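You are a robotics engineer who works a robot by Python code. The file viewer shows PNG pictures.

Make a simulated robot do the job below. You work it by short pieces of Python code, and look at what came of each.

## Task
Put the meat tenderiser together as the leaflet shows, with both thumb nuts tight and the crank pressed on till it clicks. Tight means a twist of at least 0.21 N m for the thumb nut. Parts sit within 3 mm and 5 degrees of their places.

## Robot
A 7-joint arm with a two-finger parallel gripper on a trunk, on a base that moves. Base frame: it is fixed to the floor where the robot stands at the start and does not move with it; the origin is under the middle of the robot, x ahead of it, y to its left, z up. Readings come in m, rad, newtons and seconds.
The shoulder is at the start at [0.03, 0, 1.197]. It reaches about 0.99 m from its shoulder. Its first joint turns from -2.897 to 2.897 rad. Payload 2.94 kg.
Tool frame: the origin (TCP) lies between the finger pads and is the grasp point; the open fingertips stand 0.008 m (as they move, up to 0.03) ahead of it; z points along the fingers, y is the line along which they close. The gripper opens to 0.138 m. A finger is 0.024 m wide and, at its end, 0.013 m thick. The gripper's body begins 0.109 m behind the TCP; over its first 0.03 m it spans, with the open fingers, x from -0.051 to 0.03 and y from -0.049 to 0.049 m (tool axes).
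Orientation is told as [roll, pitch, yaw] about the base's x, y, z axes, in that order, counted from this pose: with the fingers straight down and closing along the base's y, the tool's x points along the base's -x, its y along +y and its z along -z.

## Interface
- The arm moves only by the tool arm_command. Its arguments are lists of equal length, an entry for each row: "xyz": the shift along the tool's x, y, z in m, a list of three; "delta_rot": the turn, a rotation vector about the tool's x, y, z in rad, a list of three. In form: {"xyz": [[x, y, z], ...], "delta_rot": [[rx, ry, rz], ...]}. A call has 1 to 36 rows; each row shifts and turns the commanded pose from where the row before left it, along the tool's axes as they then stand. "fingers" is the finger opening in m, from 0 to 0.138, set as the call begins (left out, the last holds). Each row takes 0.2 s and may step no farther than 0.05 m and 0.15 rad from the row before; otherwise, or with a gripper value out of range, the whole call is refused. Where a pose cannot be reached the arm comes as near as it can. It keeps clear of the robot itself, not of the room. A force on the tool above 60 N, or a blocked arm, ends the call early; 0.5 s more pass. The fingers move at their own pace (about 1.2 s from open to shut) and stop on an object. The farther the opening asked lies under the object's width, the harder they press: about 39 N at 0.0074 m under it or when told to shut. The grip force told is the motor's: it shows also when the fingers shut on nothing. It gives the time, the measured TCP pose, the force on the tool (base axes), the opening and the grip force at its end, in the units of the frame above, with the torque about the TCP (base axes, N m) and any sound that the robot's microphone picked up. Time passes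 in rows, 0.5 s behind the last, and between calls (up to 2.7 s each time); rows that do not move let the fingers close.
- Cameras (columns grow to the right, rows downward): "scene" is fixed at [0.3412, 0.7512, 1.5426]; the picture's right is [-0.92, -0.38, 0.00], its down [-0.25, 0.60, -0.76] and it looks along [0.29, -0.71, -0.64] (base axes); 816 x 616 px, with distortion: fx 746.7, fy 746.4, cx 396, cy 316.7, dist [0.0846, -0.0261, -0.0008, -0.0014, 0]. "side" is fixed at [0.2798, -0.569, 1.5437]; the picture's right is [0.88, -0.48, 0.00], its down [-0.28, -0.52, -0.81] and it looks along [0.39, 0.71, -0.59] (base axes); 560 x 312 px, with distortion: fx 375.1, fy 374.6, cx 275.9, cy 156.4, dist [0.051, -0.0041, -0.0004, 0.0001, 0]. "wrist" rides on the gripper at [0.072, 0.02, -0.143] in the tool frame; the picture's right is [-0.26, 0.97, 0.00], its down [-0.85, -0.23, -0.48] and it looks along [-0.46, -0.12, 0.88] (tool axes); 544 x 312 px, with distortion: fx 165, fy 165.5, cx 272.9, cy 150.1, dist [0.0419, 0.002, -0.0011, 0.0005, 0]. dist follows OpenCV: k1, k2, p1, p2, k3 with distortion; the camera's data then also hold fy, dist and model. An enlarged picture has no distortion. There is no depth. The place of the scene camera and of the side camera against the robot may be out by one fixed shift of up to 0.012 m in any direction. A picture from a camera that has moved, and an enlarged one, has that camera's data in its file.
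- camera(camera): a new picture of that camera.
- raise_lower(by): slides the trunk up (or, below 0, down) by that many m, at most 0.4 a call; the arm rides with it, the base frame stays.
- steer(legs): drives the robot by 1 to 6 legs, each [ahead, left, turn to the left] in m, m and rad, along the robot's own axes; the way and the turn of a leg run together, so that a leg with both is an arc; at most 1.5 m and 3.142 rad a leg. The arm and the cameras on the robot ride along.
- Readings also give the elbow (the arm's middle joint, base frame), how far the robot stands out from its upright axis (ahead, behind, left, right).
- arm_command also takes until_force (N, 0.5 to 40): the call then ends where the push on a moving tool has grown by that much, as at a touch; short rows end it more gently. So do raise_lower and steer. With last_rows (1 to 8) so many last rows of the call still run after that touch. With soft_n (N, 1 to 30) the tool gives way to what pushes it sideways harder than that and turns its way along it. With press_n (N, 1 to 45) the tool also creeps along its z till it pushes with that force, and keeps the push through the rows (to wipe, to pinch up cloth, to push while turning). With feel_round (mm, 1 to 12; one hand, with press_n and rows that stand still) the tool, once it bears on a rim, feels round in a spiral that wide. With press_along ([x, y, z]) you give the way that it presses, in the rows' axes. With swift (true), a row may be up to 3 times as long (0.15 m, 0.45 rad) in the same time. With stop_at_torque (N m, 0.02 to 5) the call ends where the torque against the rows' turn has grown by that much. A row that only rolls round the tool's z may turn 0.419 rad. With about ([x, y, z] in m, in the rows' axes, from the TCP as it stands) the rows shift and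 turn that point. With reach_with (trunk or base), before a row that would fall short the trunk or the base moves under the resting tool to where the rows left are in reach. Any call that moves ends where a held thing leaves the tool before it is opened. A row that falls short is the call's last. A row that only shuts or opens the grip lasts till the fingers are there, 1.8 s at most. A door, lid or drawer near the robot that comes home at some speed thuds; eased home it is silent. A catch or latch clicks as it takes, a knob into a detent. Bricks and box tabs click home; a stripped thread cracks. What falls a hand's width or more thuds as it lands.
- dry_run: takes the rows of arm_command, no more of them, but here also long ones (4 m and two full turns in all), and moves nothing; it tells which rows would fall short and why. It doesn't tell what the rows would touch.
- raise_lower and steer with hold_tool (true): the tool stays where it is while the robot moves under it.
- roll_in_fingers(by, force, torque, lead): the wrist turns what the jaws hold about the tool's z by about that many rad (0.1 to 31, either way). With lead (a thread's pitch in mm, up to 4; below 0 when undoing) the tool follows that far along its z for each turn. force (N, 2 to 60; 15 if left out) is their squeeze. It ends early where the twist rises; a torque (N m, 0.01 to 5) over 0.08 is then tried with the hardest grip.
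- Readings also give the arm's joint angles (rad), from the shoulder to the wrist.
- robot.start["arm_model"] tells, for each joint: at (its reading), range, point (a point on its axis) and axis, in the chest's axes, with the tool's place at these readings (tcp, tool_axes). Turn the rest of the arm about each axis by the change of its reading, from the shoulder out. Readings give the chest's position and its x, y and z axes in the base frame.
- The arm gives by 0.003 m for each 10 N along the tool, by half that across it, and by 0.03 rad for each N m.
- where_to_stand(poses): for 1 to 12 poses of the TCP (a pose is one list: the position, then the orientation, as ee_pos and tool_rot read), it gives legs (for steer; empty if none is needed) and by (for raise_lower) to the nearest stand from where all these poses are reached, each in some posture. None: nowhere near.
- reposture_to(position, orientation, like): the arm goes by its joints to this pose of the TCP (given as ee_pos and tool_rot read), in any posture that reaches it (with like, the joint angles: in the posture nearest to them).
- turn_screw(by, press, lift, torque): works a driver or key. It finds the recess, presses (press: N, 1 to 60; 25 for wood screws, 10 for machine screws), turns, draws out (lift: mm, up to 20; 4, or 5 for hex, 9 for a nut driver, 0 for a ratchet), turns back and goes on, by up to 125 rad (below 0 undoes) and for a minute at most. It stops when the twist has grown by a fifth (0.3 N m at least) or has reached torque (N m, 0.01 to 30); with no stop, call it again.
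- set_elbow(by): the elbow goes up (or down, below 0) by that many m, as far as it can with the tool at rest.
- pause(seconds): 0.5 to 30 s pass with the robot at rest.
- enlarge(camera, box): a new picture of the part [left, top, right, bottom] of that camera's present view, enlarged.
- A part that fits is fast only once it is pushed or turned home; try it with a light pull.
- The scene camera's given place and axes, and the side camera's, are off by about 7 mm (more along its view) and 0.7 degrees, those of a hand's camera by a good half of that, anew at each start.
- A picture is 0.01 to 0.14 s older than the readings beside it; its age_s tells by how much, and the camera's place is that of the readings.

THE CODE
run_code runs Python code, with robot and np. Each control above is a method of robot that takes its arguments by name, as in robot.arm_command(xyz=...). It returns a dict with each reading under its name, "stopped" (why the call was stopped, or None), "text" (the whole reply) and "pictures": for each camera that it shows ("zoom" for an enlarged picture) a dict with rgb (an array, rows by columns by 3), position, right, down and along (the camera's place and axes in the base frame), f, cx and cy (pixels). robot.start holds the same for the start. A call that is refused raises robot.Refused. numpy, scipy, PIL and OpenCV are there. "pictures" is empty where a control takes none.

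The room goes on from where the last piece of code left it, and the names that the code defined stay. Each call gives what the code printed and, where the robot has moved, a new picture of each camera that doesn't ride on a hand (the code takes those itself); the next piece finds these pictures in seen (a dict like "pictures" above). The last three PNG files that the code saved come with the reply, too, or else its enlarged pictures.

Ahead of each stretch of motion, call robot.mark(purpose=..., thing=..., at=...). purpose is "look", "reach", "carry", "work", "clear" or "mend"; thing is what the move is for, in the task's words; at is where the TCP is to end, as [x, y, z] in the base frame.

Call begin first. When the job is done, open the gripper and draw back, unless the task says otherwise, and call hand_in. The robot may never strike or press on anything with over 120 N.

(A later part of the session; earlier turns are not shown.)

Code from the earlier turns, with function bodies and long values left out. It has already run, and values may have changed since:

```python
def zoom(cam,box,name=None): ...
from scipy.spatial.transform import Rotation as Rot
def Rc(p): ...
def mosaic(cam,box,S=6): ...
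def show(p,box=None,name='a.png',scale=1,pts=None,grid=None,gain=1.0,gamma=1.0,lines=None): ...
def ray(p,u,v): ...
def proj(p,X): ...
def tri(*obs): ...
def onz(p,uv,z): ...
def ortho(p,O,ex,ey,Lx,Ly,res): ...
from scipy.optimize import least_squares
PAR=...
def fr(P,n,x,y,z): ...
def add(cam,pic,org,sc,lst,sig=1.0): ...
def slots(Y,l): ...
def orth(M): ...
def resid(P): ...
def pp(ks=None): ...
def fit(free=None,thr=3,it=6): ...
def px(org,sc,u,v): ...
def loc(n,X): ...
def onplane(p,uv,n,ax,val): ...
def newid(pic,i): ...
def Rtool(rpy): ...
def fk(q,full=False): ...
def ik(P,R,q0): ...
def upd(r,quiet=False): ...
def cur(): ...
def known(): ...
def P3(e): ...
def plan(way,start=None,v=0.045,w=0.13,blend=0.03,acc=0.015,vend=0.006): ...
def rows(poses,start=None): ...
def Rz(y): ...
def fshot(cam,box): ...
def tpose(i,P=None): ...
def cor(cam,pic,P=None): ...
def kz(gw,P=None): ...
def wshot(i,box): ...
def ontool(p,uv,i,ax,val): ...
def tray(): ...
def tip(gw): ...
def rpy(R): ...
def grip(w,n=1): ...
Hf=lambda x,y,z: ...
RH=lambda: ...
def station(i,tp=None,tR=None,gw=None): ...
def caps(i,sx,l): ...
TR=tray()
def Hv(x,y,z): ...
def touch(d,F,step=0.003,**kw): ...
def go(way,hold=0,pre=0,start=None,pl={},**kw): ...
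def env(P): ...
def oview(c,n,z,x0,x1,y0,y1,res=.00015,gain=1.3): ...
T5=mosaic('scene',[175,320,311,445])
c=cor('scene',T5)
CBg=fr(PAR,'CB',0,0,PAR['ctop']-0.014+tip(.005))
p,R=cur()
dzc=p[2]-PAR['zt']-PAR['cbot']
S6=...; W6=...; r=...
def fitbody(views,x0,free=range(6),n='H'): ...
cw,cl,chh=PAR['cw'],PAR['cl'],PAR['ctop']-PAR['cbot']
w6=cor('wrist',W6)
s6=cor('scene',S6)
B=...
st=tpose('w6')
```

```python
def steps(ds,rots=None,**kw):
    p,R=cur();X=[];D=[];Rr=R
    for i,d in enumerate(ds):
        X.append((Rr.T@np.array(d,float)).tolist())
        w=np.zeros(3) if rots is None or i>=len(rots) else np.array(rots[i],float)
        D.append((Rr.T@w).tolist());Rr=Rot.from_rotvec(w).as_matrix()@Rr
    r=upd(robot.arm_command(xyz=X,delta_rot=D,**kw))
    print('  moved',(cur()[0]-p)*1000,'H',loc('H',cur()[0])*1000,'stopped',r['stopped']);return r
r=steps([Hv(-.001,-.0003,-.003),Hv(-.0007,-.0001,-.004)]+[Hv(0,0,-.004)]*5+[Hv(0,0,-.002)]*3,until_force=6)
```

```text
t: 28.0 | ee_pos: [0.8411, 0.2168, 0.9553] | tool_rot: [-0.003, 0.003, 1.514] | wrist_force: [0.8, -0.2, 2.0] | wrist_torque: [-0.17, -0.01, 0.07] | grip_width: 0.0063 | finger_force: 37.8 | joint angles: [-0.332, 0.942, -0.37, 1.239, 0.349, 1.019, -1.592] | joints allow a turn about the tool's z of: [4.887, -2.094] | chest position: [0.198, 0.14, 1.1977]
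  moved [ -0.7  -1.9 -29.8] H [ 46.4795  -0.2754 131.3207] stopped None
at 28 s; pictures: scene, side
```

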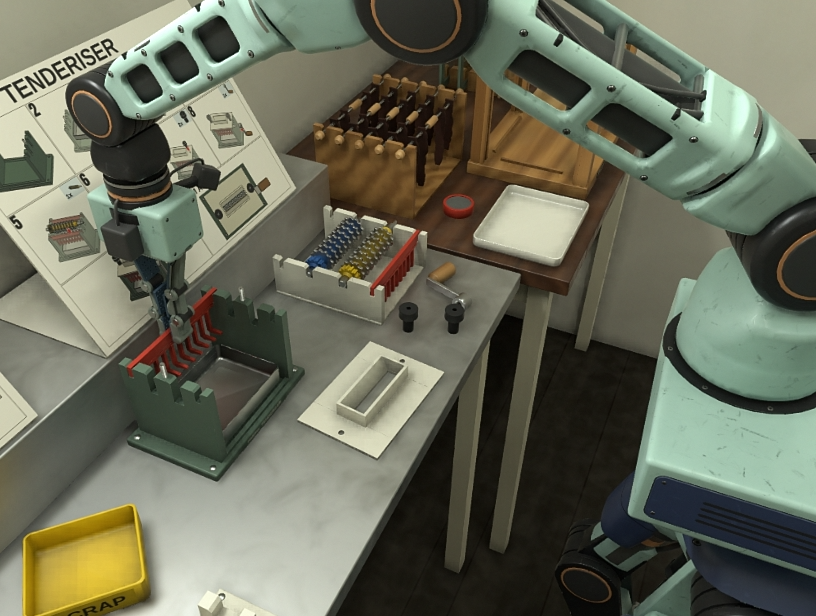

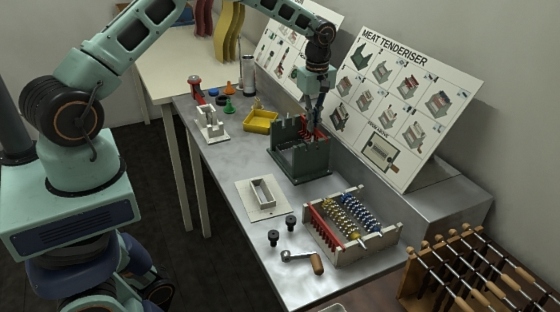

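```python
p=zoom('scene',[105,280,241,383])
```

```text
at 28 s; pictures: 254_zoom.png
```

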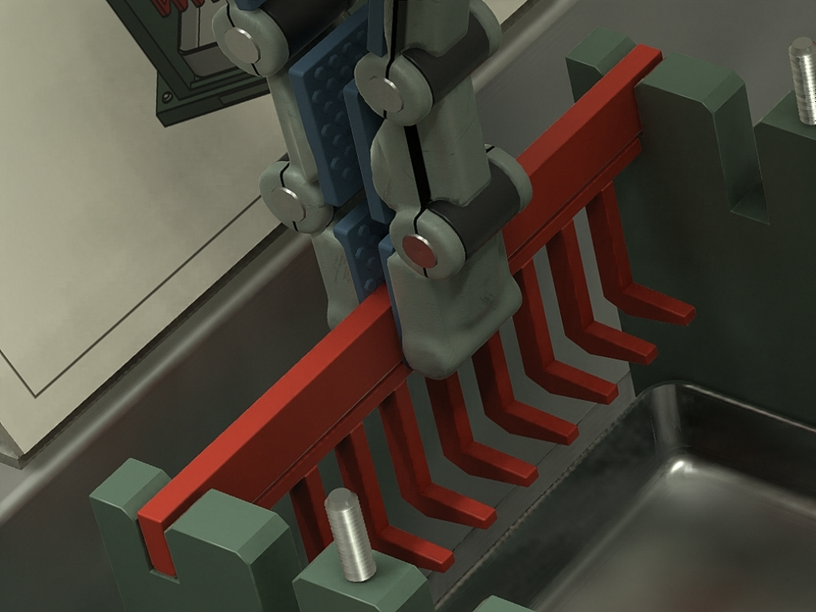

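```python
p,R=cur()
CFg=fr(PAR,'CF',0.0003,0.0005,0.0722);RCF=Rz(np.pi/2+PAR['CFt'])
robot.mark(purpose='clear',thing='rear comb',at=(p+[0,0,.06]).tolist())
r=grip(0.017)
robot.mark(purpose='reach',thing='front comb',at=CFg.tolist())
p,R=cur()
r=go([(p+[0,0,.065],None),(CFg+[0,0,0.10],None),(CFg,None)],pl=dict(blend=[0.035,0.06],vend=0.004,acc=0.012))
print(loc('CF',cur()[0])*1000,rpy(cur()[1])-[0,0,np.pi/2+PAR['CFt']])
p=zoom('scene',[330,205,466,308])
```

```text
t: 28.6 | ee_pos: [0.8394, 0.2167, 0.954] | tool_rot: [-0.001, 0.003, 1.514] | wrist_force: [-0.4, 0.0, 0.0] | mean force: [0.12, 0.14, 1.17] | wrist_torque: [0.01, -0.01, 0.02] | grip_width: 0.0166 | finger_force: 0.0 | joint angles: [-0.332, 0.944, -0.37, 1.241, 0.349, 1.018, -1.592] | joints allow a turn about the tool's z of: [4.887, -2.094] | chest position: [0.1982, 0.14, 1.1976]
t: 31.9 | ee_pos: [0.6779, -0.0891, 0.8964] | tool_rot: [0.004, -0.002, 1.516] | wrist_force: [0.2, 0.5, -0.4] | wrist_torque: [-0.01, 0.04, 0.03] | grip_width: 0.0166 | finger_force: 0.0 | joint angles: [0.215, 0.801, -0.346, 1.754, 0.407, 0.661, -2.3] | joints allow a turn about the tool's z of: [5.76, -1.745] | chest position: [0.1983, 0.1405, 1.197]
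  rows 15 err mm [ 0.0007 -0.379   0.2207] stopped None
[ 0.3218  0.1216 72.4207] [ 0.004  -0.002   0.0007]
at 32 s; pictures: scene, side, 257_zoom.png
```

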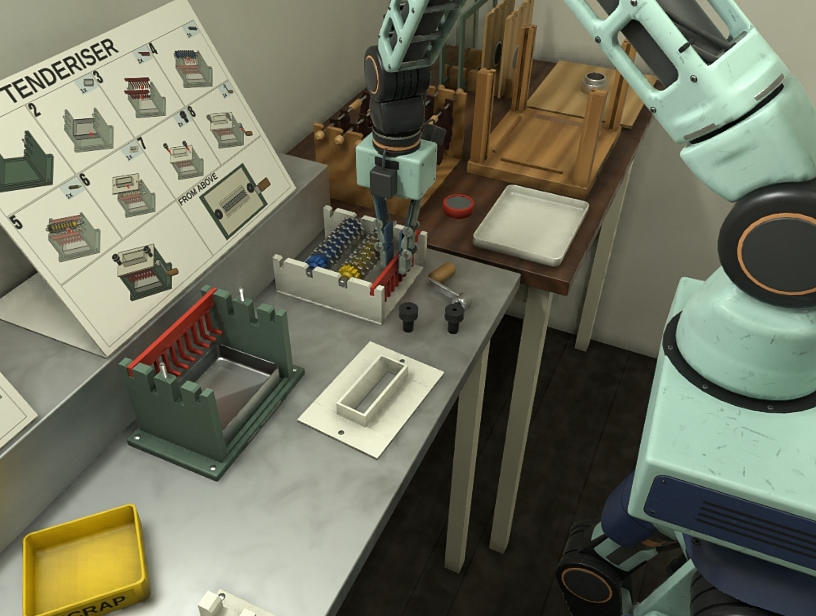

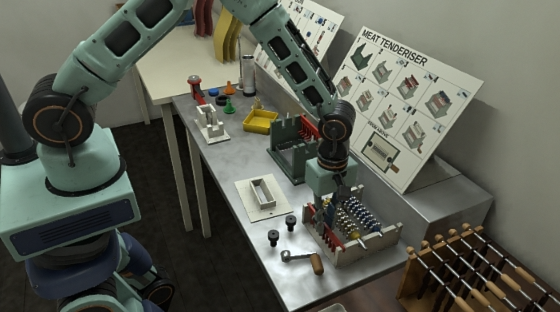

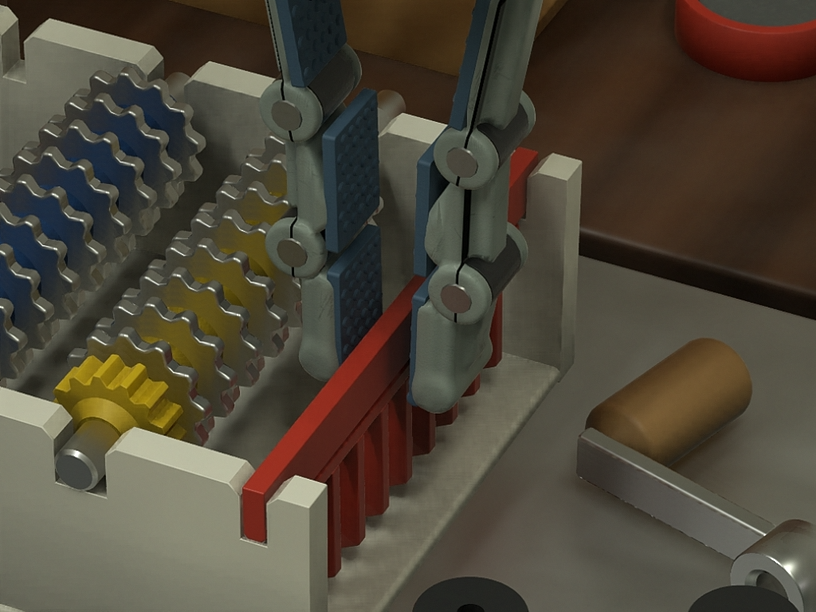

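```python
r=grip(0.0)
p,R=cur();dzc=p[2]-PAR['zt']-PAR['cbot'];print('tcp over bar bottom',dzc)
robot.mark(purpose='carry',thing='front comb',at=Hf(-PAR['xc'],0,PAR['zc']+dzc).tolist())
def look(i,wbox,sbox,ws=1.1,ss=1.4,sel='H'):
    W=wshot(i,wbox);Sx=fshot('scene',sbox)
    pts=proj(cor('wrist',W),[P3(e) for e in known() if e[0] in sel])
    show(W,None,'a.png',scale=ws,grid=100,gain=1.5,pts=pts)
    show(Sx,None,'b.png',scale=ss,grid=100,gain=1.3)
    return W,Sx
if 0.001<r['grip_width']<0.008:
    r=go([(p+[0,0,0.145],None),(Hf(-PAR['xc'],0.0,p[2]-PAR['zt']+0.145),None),(Hf(-PAR['xc'],0.0,0.140+dzc),None)],pl=dict(blend=[0.05,0.022],v=0.04))
    W7,S7=look('w7',[130,0,330,240],[165,265,301,420])
```

```text
t: 32.7 | ee_pos: [0.678, -0.0891, 0.8962] | tool_rot: [0.002, -0.002, 1.516] | wrist_force: [-0.7, 0.8, 0.1] | mean force: [0.01, 0.09, 0.02] | wrist_torque: [0.01, 0.05, 0.02] | grip_width: 0.0062 | finger_force: 37.6 | joint angles: [0.215, 0.801, -0.346, 1.754, 0.407, 0.661, -2.3] | joints allow a turn about the tool's z of: [5.76, -1.745] | chest position: [0.1984, 0.1405, 1.197]
tcp over bar bottom 0.02235131934745173
t: 36.1 | ee_pos: [0.7484, 0.2232, 0.9864] | tool_rot: [0.002, -0.002, 1.516] | wrist_force: [-0.3, 0.2, -0.5] | wrist_torque: [0.02, 0.02, 0.05] | grip_width: 0.0062 | finger_force: 37.9 | joint angles: [-0.407, 0.672, -0.351, 1.653, 0.288, 0.869, -1.574] | joints allow a turn about the tool's z of: [5.061, -2.443] | chest position: [0.1984, 0.1405, 1.1966]
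  rows 15 err mm [-0.318   0.9786  0.0694] stopped None
at 36 s; pictures: scene, side, a.png, b.png
```

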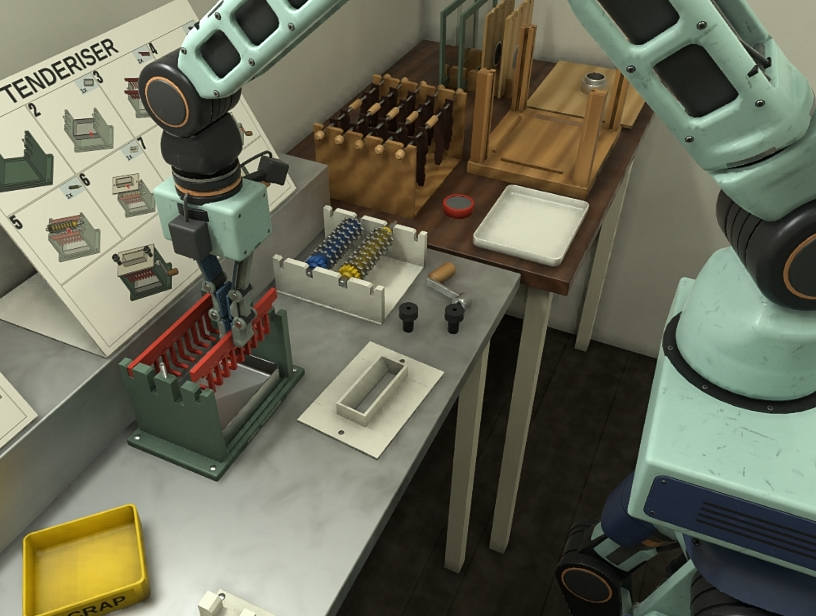

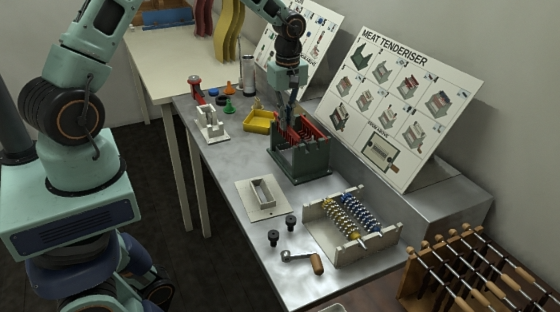

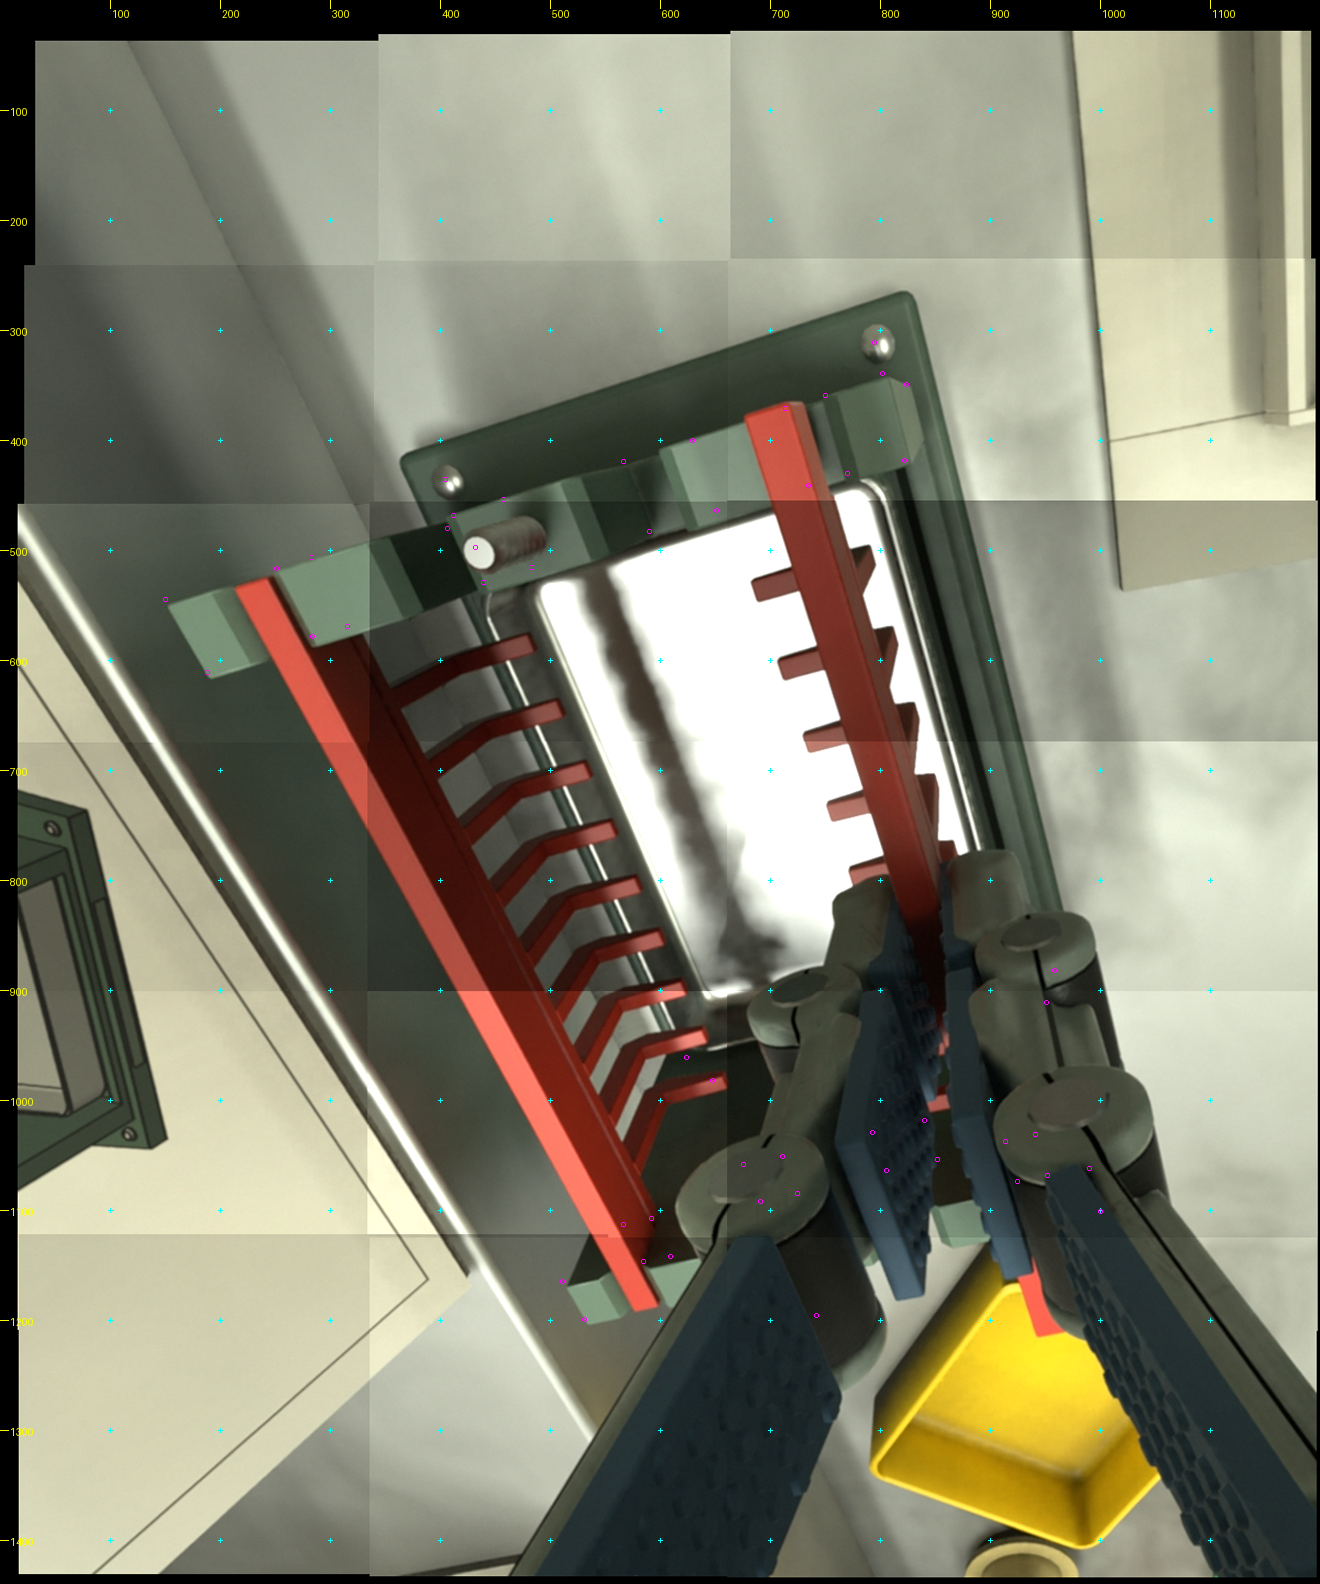

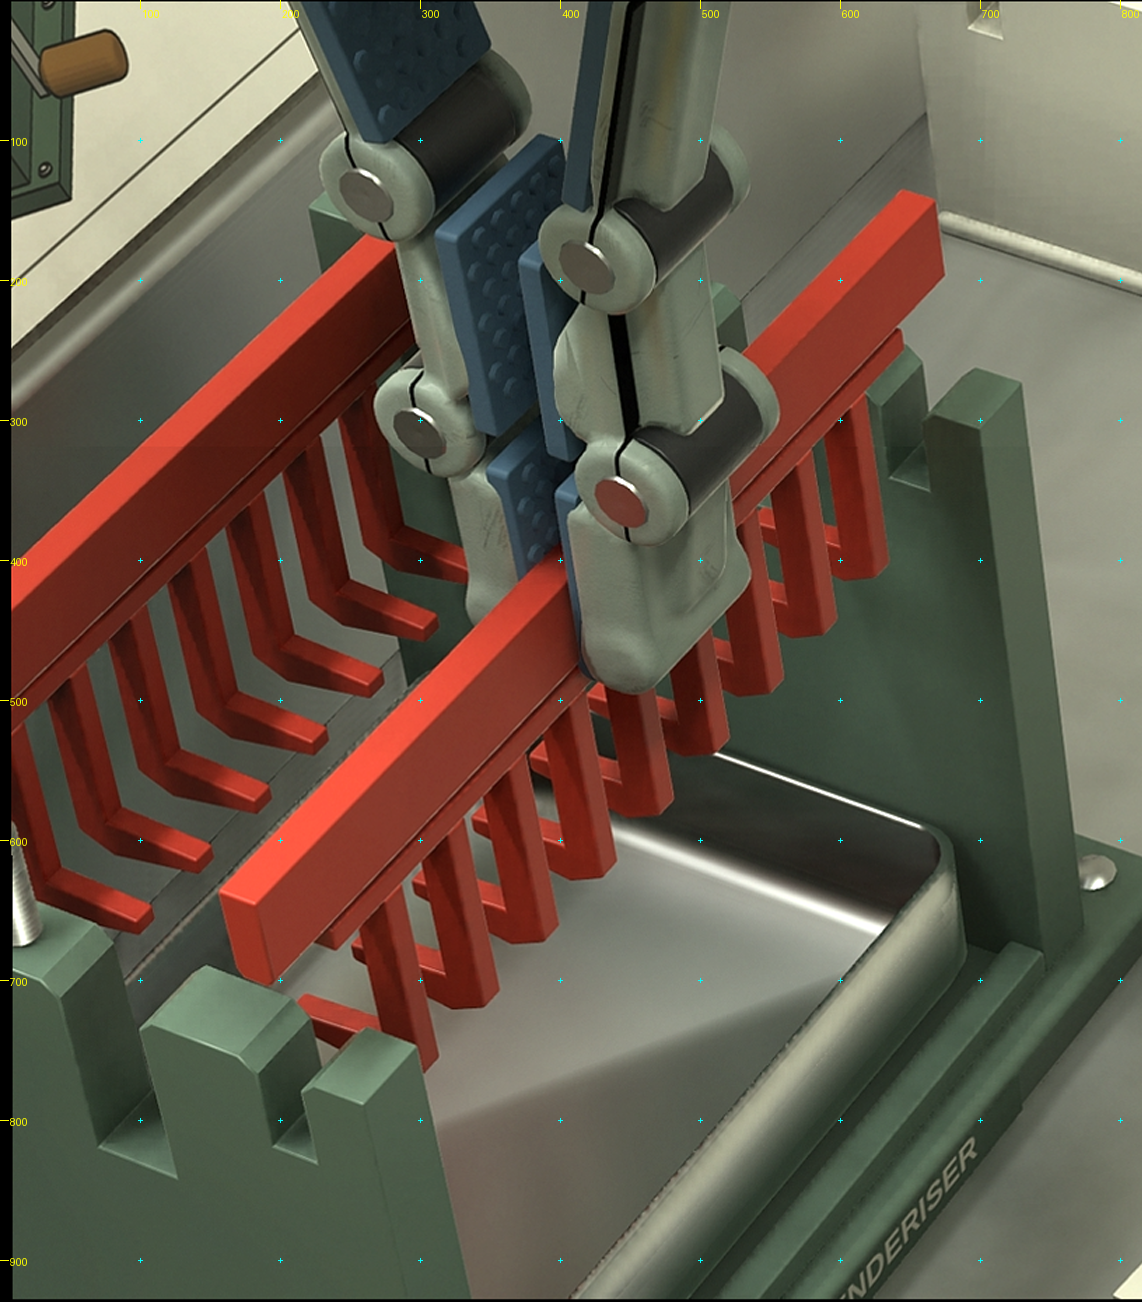

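```python
add('wrist',W7,(0,0),1.1,[('H(-a,-yo,h)',(888,377)),('H(-a,-yi,h)',(911,463)),('H(a,-yo,h)',(168,605)),('H(a,-yi,h)',(210,679)),('H(0,-ys,zs)',(479,552)),('H(a,yi,h)',(566,1286)),('H(a,yo,h)',(588,1324)),('H(-sx,-sy,sz)',(878,344)),('H(sx,-sy,sz)',(447,482)),('L(la,lb,lt)',(1124,591))],1.0)
add('scene',S7,(0,0),1.4,caps('w7',-1,[(366,196),(421,434),(588,269),(621,503)]),2.5)
def fitst(i): fit(free=[i+k for k in ['px','py','pz','rx','ry','rz']]);st=tpose(i);print('tool',loc('H',st[0])*1000,rpy(st[1])-[0,0,np.pi/2+PAR['Ht']]);pp([i+k for k in ['px','py','pz']]);return st
st=fitst('w7')
w7=cor('wrist',W7);s7=cor('scene',S7)
B=fitbody([(w7,(0,0),1.1,[((cw,-cl,chh),(744,416)),((-cw,-cl,chh),(790,402)),((cw,cl,chh),(1038,1337))]),
 (s7,(0,0),1.4,[((cw,cl,chh),(219,889)),((-cw,cl,chh),(256,905)),((cw,cl,0),(236,971)),((-cw,cl,0),(272,985)),((cw,-cl,chh),(904,189)),((-cw,-cl,chh),(935,200)),((-cw,-cl,0),(944,275))])],[-.046,0,.14,0,0,0])
for uv in [(904,348),(338,949)]: print(onplane(s7,px((0,0),1.4,*uv),'H',0,B[0]-cw)*1000)
print('rear comb',[onplane(w7,px((0,0),1.1,*uv),'H',2,PAR['zc']+chh)*1000 for uv in [(235,587),(266,577),(636,1311),(659,1307)]])
```

```text
rms 0.6342077807267315
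tool [-45.6328   0.2182 161.4653] [ 0.0022 -0.0032 -0.0004]
w7px=0.8±0.1; w7py=-0.8±0.1; w7pz=-1.0±0.2
body [-45.2684  -0.3098 140.402    0.5745 -28.8199  -0.8568] res [ 1.2 -0.8 -1.8 -0.3  0.6  1.   0.3  1.2 -0.9 -0.2  0.2  0.1 -0.5  0.2 -0.  -0.9  0.9 -0.8 -0.3  1.5]
[-48.0116 -69.2021 135.3627]
[-48.0116  67.2799 135.3757]
rear comb [array([ 48.6441, -80.4358, 123.2138]), array([ 43.0677, -80.4629, 123.2138]), array([ 48.4854,  80.9722, 123.2138]), array([ 42.9775,  81.2056, 123.2138])]
at 36 s; pictures: none, as the robot has not moved
```

```python
r=steps([Hv(-.0004,.0004,-.003),Hv(-.0002,.0002,-.004)]+[Hv(0,0,-.004)]*5+[Hv(0,0,-.002)]*3,until_force=6)
p=zoom('scene',[170,295,306,415])
```

```text
t: 38.3 | ee_pos: [0.7497, 0.2231, 0.9548] | tool_rot: [0.002, -0.002, 1.516] | wrist_force: [-0.1, -0.6, 5.1] | wrist_torque: [-0.07, 0.04, 0.03] | grip_width: 0.0062 | finger_force: 37.2 | joint angles: [-0.41, 0.73, -0.354, 1.662, 0.326, 0.812, -1.602] | joints allow a turn about the tool's z of: [5.061, -2.443] | chest position: [0.198, 0.1404, 1.1968]
  moved [  1.3  -0.1 -31.6] H [-45.1294   0.9319 130.8207] stopped None
at 38 s; pictures: scene, side, 283_zoom.png
```

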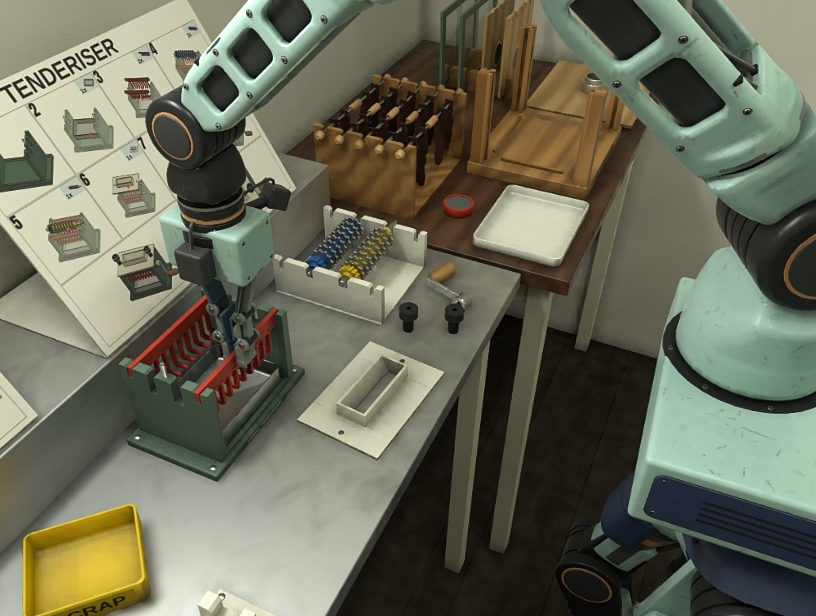

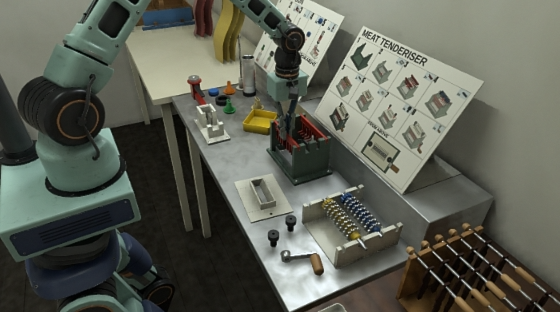

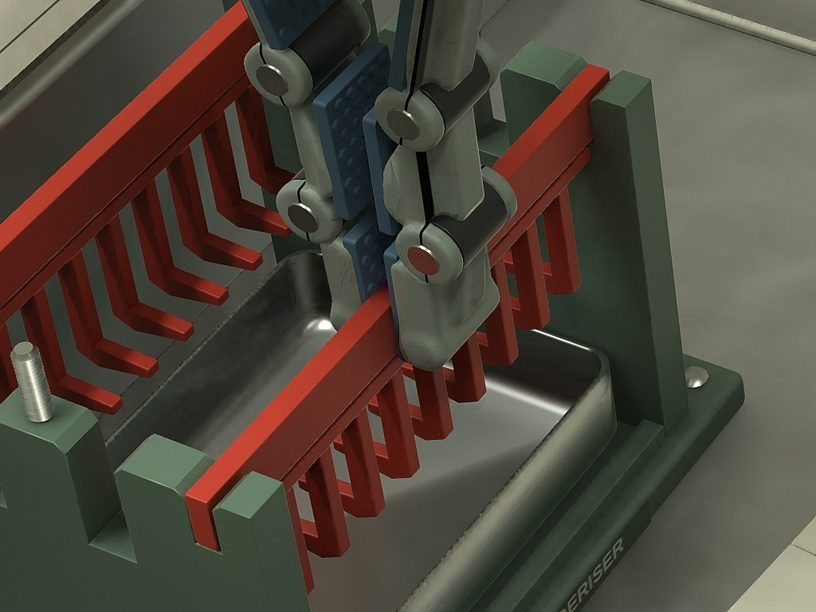

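```python
a=np.linspace(0,np.pi/2,10);c_=np.linspace(0,2*np.pi,40)
FP=np.vstack([[[0,.7],[1,.3],[3,0]],np.c_[6.5+6*np.sin(a),6-6*np.cos(a)],np.c_[np.full(20,12.5),np.linspace(6,30,20)],np.c_[13.6+7.7*np.cos(c_),36.7+7.7*np.sin(c_)],np.c_[np.full(20,19),np.linspace(40,75,20)],np.c_[14.6+8*np.cos(c_),76.8+8*np.sin(c_)]])
def clear(th,zc_,g,e,xc_=17):
    n=np.array([np.cos(th),np.sin(th)]);d=np.array([np.sin(th),-np.cos(th)]);out=[]
    for s in (1,-1):
        P=np.array([xc_,zc_])+s*(g/2+FP[:,:1])*n+(e-FP[:,1:])*d
        dx=np.maximum(np.abs(np.abs(P[:,0])-46)-2.8,0);dz=np.maximum(P[:,1]-123.2,0)
        out.append(np.hypot(dx,dz).min())
    return out
for th in (0,15,20,25,30,35):
    t=np.radians(th);e=4;g=2*(21+e*np.sin(t))/np.cos(t)+1
    for z in np.arange(135,98,-.5):
        if min(clear(t,z,40.6,e)+clear(t,z,g,e))<1.5: break
    z+=.5;print(th,round(g,1),'centre',z,'drop',z-99.3,np.round(clear(t,z,40.6,e)+clear(t,z,g,e),1))
```

```text
0 43.0 centre 129.0 drop 29.700000000000003 [ 1.8 28.3  1.8 27.1]
15 46.6 centre 122.0 drop 22.700000000000003 [ 1.9 21.1  1.7 18.6]
20 48.6 centre 119.5 drop 20.200000000000003 [ 1.7 15.4  1.9 11.7]
25 51.1 centre 117.0 drop 17.700000000000003 [ 1.5 10.4  1.8  5.2]
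30 54.1 centre 118.5 drop 19.200000000000003 [5.3 8.3 6.1 1.5]
35 57.9 centre 127.5 drop 28.200000000000003 [15.  10.3 18.2  1.7]
at 38 s; pictures: none, as the robot has not moved
```

```python
Rf=lambda x,y,z:fr(PAR,'R',x,y,z)
p,R=cur()
robot.mark(purpose='clear',thing='front comb',at=(p+[0,0,.06]).tolist())
r=grip(0.017)
zbl=0.0498+0.0043
Bg=Rf(.0282,.007,zbl-0.0035+tip(.041))
robot.mark(purpose='reach',thing='blue roller',at=Bg.tolist())
p,R=cur()
r=go([(p+[0,0,.07],None),(Bg+[0,0,0.10],None),(Bg+[0,0,.02],None)],fingers=0.044,pl=dict(blend=[0.035,0.05],vend=0.004,acc=0.012))
W8,S8=look('w8',[190,0,370,215],[275,170,411,300],sel='R')
print(loc('R',cur()[0])*1000)
```

```text
t: 39.3 | ee_pos: [0.7497, 0.2232, 0.9547] | tool_rot: [0.002, -0.002, 1.516] | wrist_force: [0.4, 0.0, -0.4] | mean force: [-0.08, -0.13, 0.27] | wrist_torque: [-0.02, 0.0, 0.01] | grip_width: 0.0167 | finger_force: 0.0 | joint angles: [-0.41, 0.728, -0.354, 1.663, 0.326, 0.812, -1.6] | joints allow a turn about the tool's z of: [5.061, -2.443] | chest position: [0.1984, 0.1405, 1.1967]
t: 43.0 | ee_pos: [0.7788, -0.0882, 0.9177] | tool_rot: [0.002, -0.002, 1.516] | wrist_force: [0.9, -0.4, 0.4] | wrist_torque: [-0.02, -0.03, -0.01] | grip_width: 0.0441 | finger_force: 0.2 | joint angles: [0.192, 0.944, -0.335, 1.354, 0.346, 0.904, -2.126] | joints allow a turn about the tool's z of: [5.585, -1.571] | chest position: [0.197, 0.1405, 1.1961]
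  rows 14 err mm [-2.0778 -0.2688 -2.1262] stopped None
[26.1401  6.6176 93.7207]
at 43 s; pictures: scene, side, a.png, b.png
```

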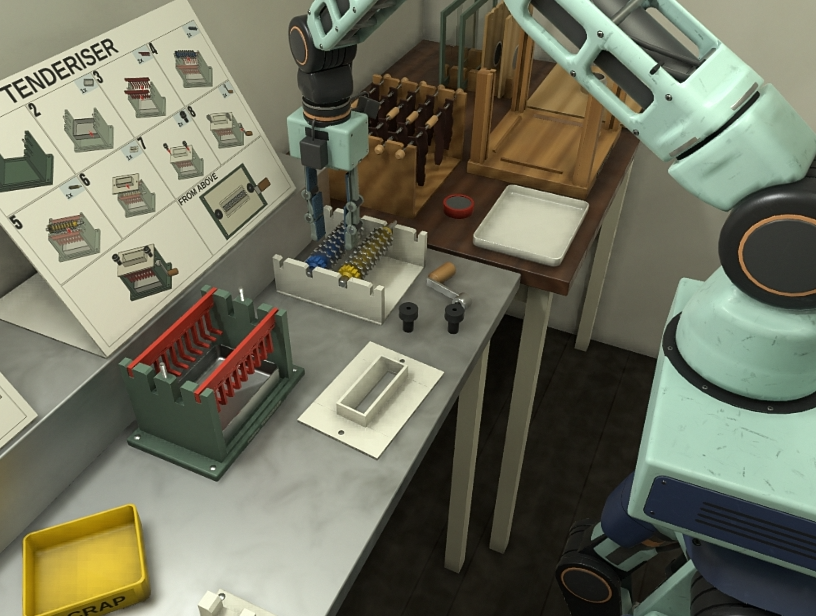

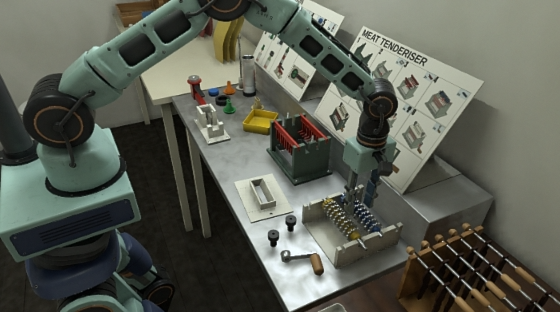

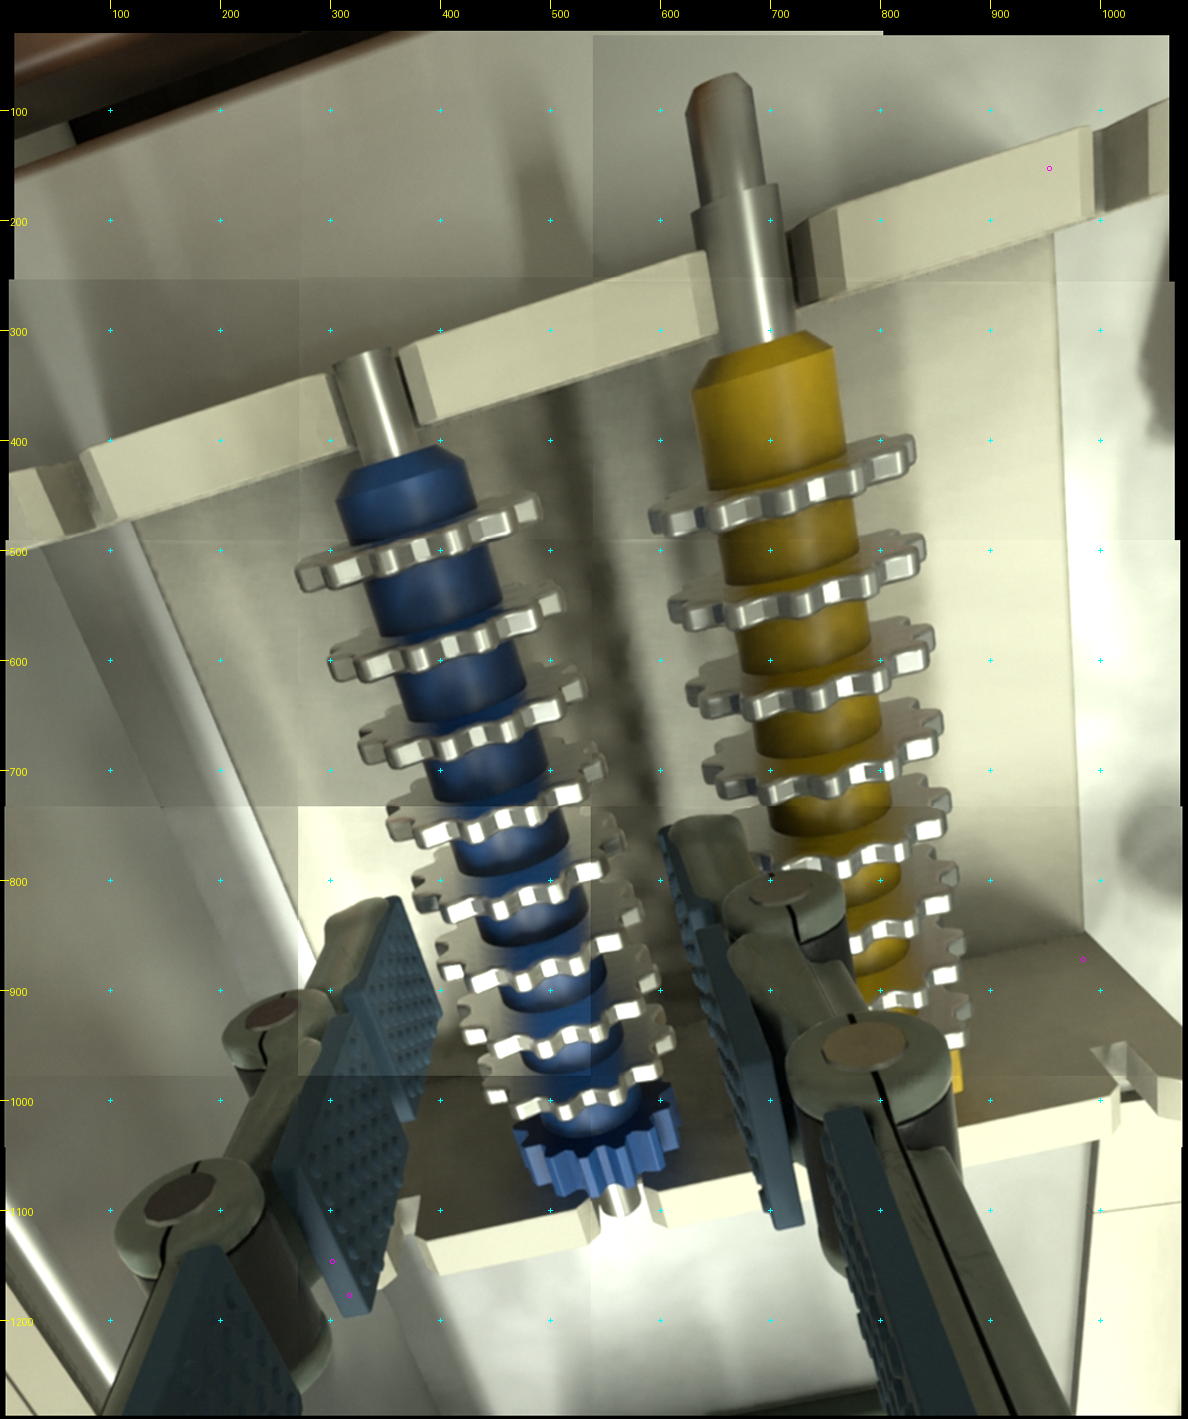

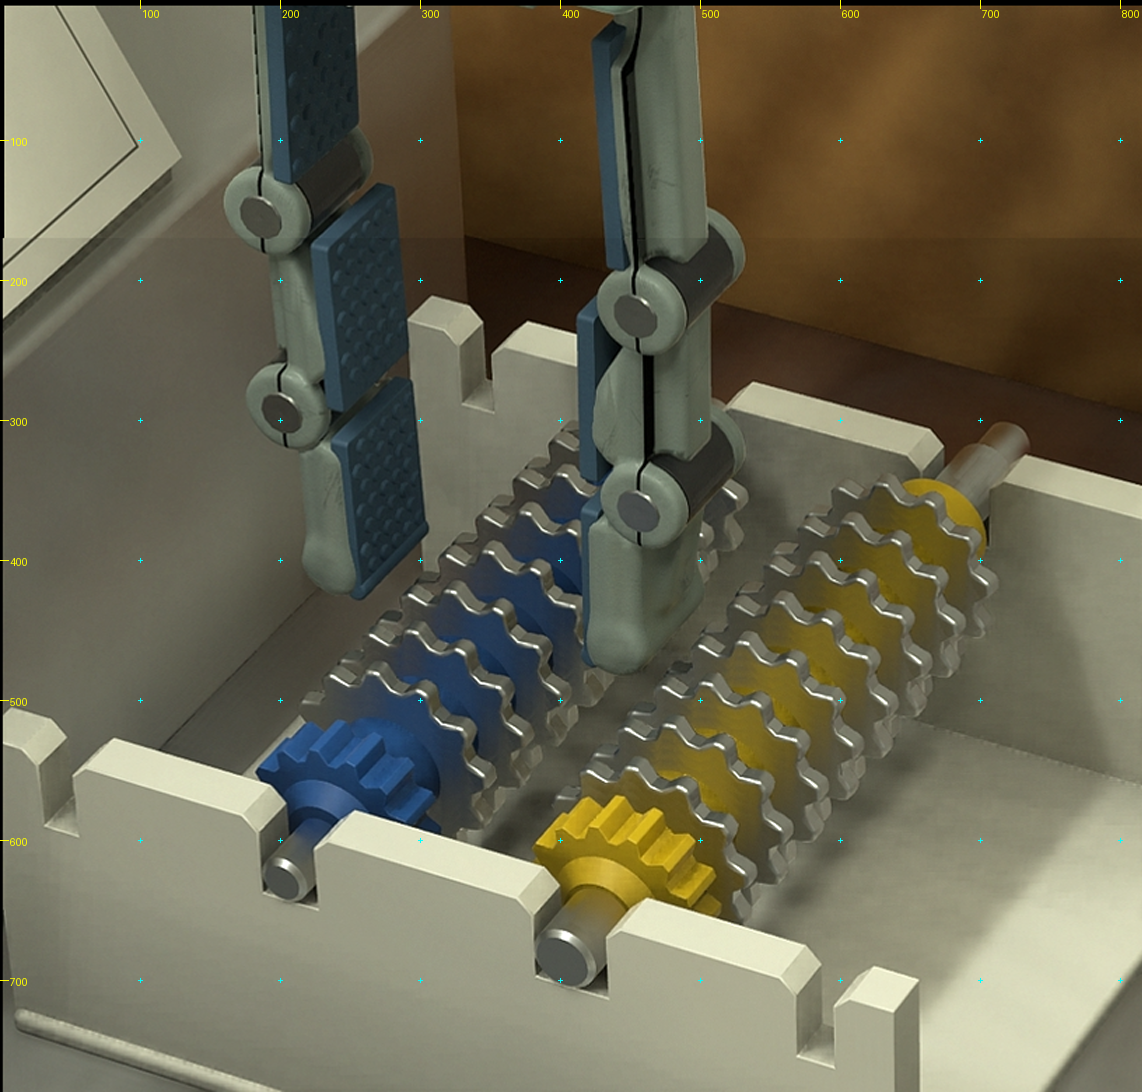

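```python
add('scene',S8,(0,0),1.4,caps('w8',-1,[(261,216),(282,413),(635,316),(639,511)]),1.5)
add('wrist',W8,(0,0),1.1,caps('w8',1,[(180,1198),(273,1014),(864,1045),(779,890)]),1.5)
PAR.update(rxb=.028,rwb=.0085,rwy=.010)
add('scene',S8,(0,0),1.4,[('R(rxb-rwb,ryi,rh)',(354,811)),('R(-rxb+rwy,ryi,rh)',(546,868)),('R(-rxb-rwy,ryi,rh)',(647,898)),('R(rxb+rwb,ryi,rh)',(273,786)),('R(rxb-rwb,-ryo,rh)',(753,382)),('R(-rxb+rwy,-ryo,rh)',(929,427)),('R(-rxb-rwy,-ryo,rh)',(1023,456))])
add('wrist',W8,(0,0),1.1,[('R(rxb-rwb,-ryo,rh)',(416,340)),('R(rxb-rwb,-ryi,rh)',(437,421)),('R(-rxb+rwy,-ryo,rh)',(690,254)),('R(-rxb-rwy,-ryo,rh)',(837,206)),('R(-rxb-rwy,-ryi,rh)',(847,294))])
fit();st=tpose('w8');print(loc('R',st[0])*1000,rpy(st[1])-[0,0,np.pi/2+PAR['Rt']])
w8=cor('wrist',W8)
for uv in [(362,357),(295,578),(542,506),(387,826),(606,765),(622,1208),(649,521),(915,447)]:
    q=px((0,0),1.1,*uv);print(ontool(w8,q,'w8',2,.0396)*1000,onplane(w8,q,'R',2,.0541)*1000)
```

```text
rms 0.6448064846332081
[25.2983  6.6695 93.9306] [ 0.0013 -0.0033  0.002 ]
[88.6863 -3.6677 39.6   ] [ 29.0795 -81.8743  54.1   ]
[ 62.7359 -24.4054  39.6   ] [ 49.7732 -55.8883  54.1   ]
[62.5033 16.423  39.6   ] [  8.9476 -55.7321  54.1   ]
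[ 19.5361 -23.9936  39.6   ] [ 49.3116 -12.6472  54.1   ]
[20.0799 16.1919 39.6   ] [  9.0991 -13.2552  54.1   ]
[-75.4413  -3.7581  39.6   ] [28.9201 82.6396 54.1   ]
[56.05   31.9329 39.6   ] [ -6.5813 -49.3031  54.1   ]
[55.5316 72.984  39.6   ] [-47.6685 -48.8593  54.1   ]
at 43 s; pictures: none, as the robot has not moved
```

```python
print(tip(.044),tip(.04))
r=steps([Hv(.003,.0002,-.002),Hv(.0012,0,-.004),Hv(0,0,-.005),Hv(0,0,-.004),Hv(0,0,-.0026)],until_force=6)
S9=fshot('scene',[275,190,411,292]);station('w9')
pts=proj(cor('scene',S9),[P3("K('w9',-1,%d,%d)"%(a,b)) for a in(1,-1) for b in (0,1)])
show(S9,None,'b.png',scale=1.4,gain=1.3,pts=pts)
W9=wshot('w9',[220,95,310,180]);show(W9,None,'a.png',scale=2,gain=1.3)
```

```text
0.025104707081787712 0.0251081738742469
t: 44.4 | ee_pos: [0.784, -0.0868, 0.9003] | tool_rot: [0.004, -0.002, 1.516] | wrist_force: [-0.5, 1.6, -0.8] | wrist_torque: [0.03, -0.03, 0.03] | grip_width: 0.0441 | finger_force: 0.1 | joint angles: [0.183, 0.991, -0.347, 1.325, 0.375, 0.894, -2.135] | joints allow a turn about the tool's z of: [5.585, -1.571] | chest position: [0.198, 0.1389, 1.1976]
  moved [  5.2   1.4 -17.4] H [   6.3377 -306.6934   76.1998] stopped None
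at 44 s; pictures: scene, side, b.png, a.png
```

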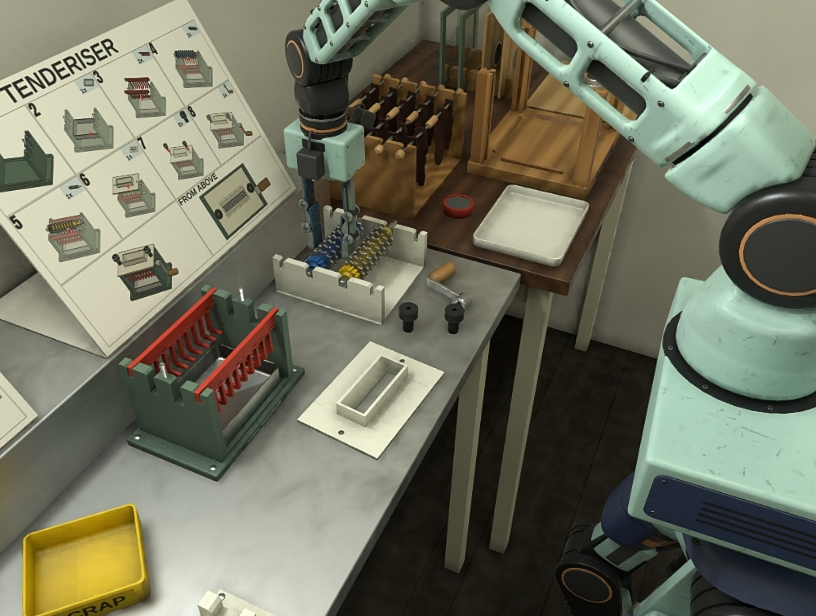

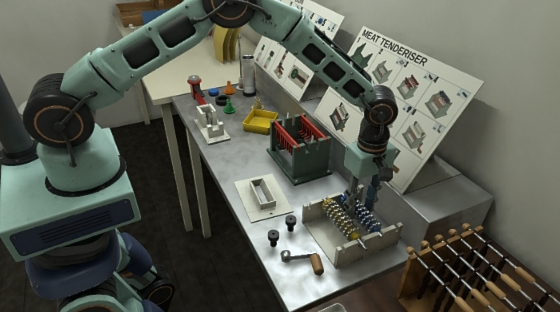

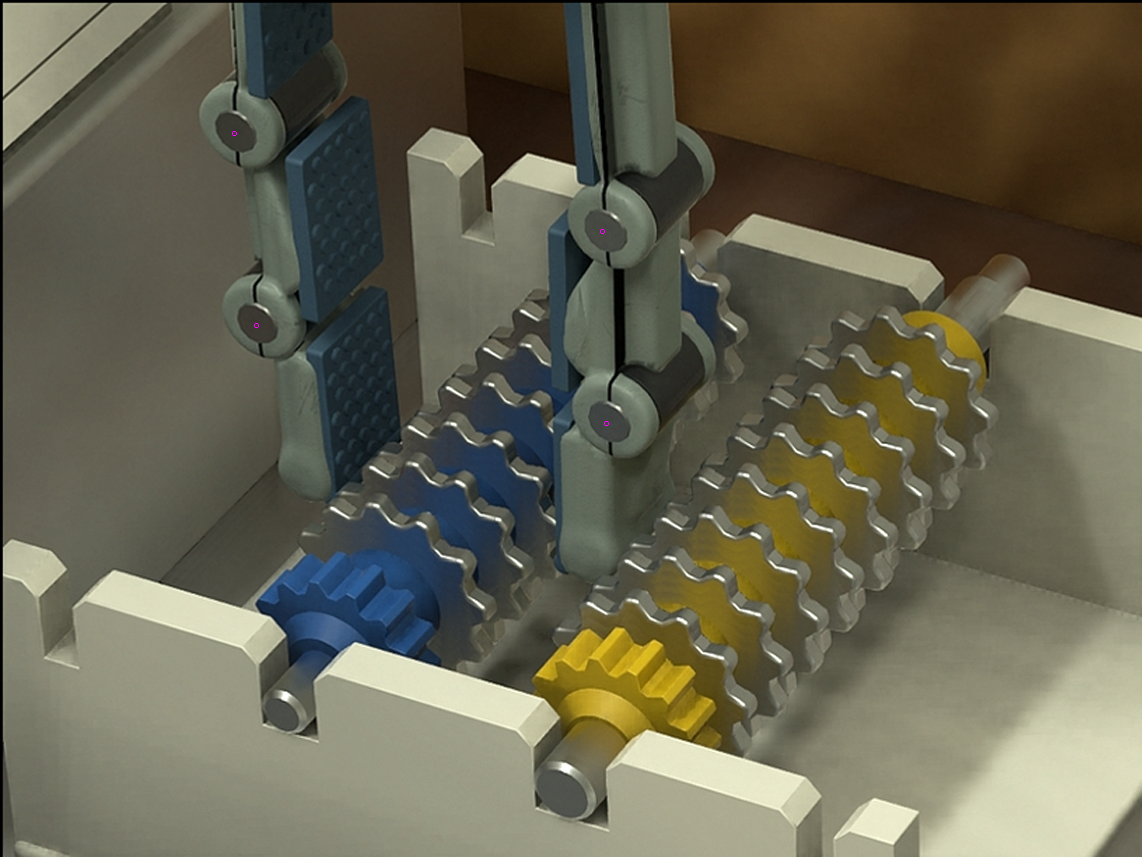

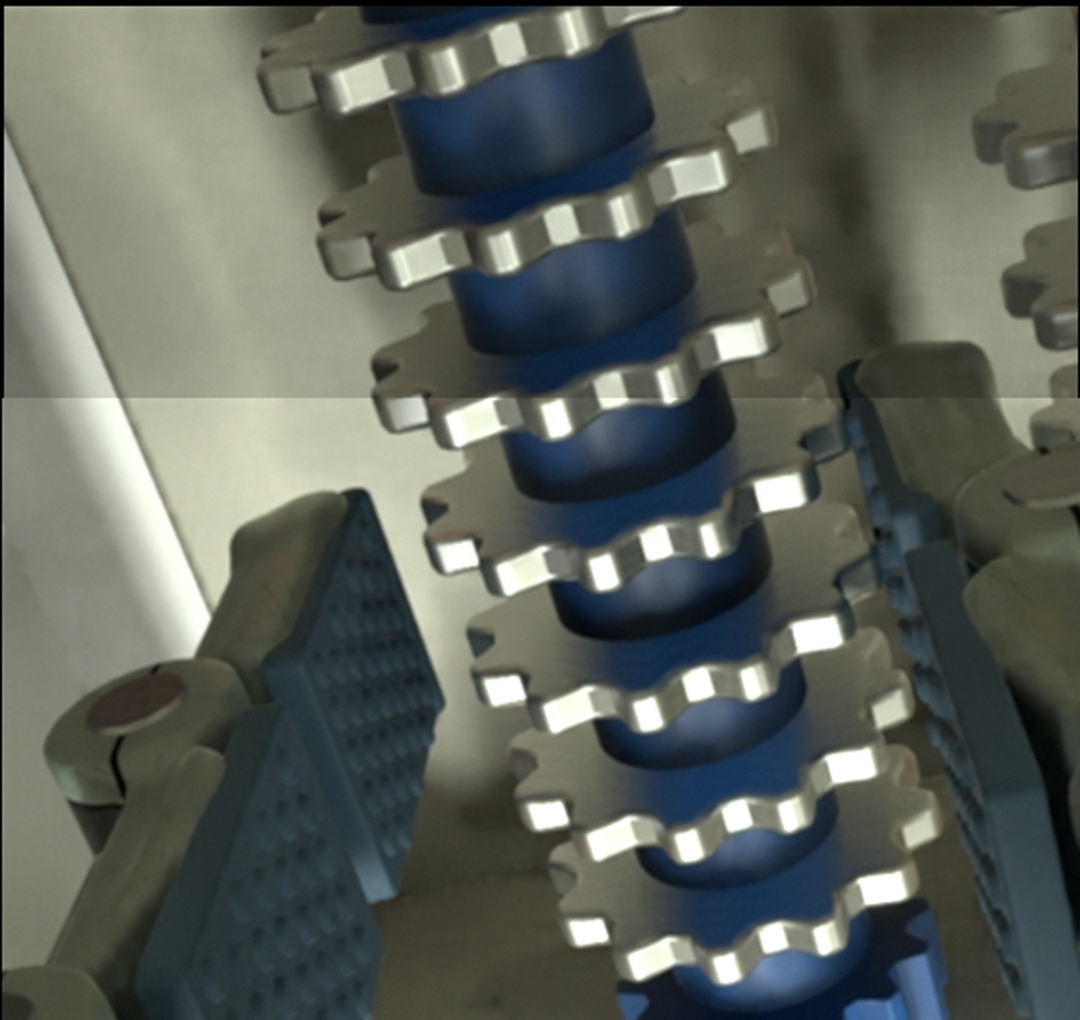

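```python
r=steps([Hv(-.0015,0,-.001),[0,0,0],[0,0,0]],fingers=0.031)
pg=cur()[0];print(loc('R',pg)*1000)
W9=wshot('w9b',[220,95,310,180]);show(W9,None,'a.png',scale=2,gain=1.3)
```

```text
t: 45.2 | ee_pos: [0.7828, -0.0876, 0.8997] | tool_rot: [0.007, -0.003, 1.516] | wrist_force: [-2.4, -0.4, -0.1] | mean force: [-2.2, 0.01, 0.15] | wrist_torque: [-0.04, 0.08, 0.03] | grip_width: 0.0392 | finger_force: 38.6 | joint angles: [0.183, 0.993, -0.347, 1.326, 0.374, 0.894, -2.135] | joints allow a turn about the tool's z of: [5.585, -1.571] | chest position: [0.1977, 0.139, 1.1976]
  moved [-1.2 -0.8 -0.6] H [   5.1839 -307.5587   75.5998] stopped None
[30.0429  7.3053 75.5998]
at 45 s; pictures: scene, side, a.png
```

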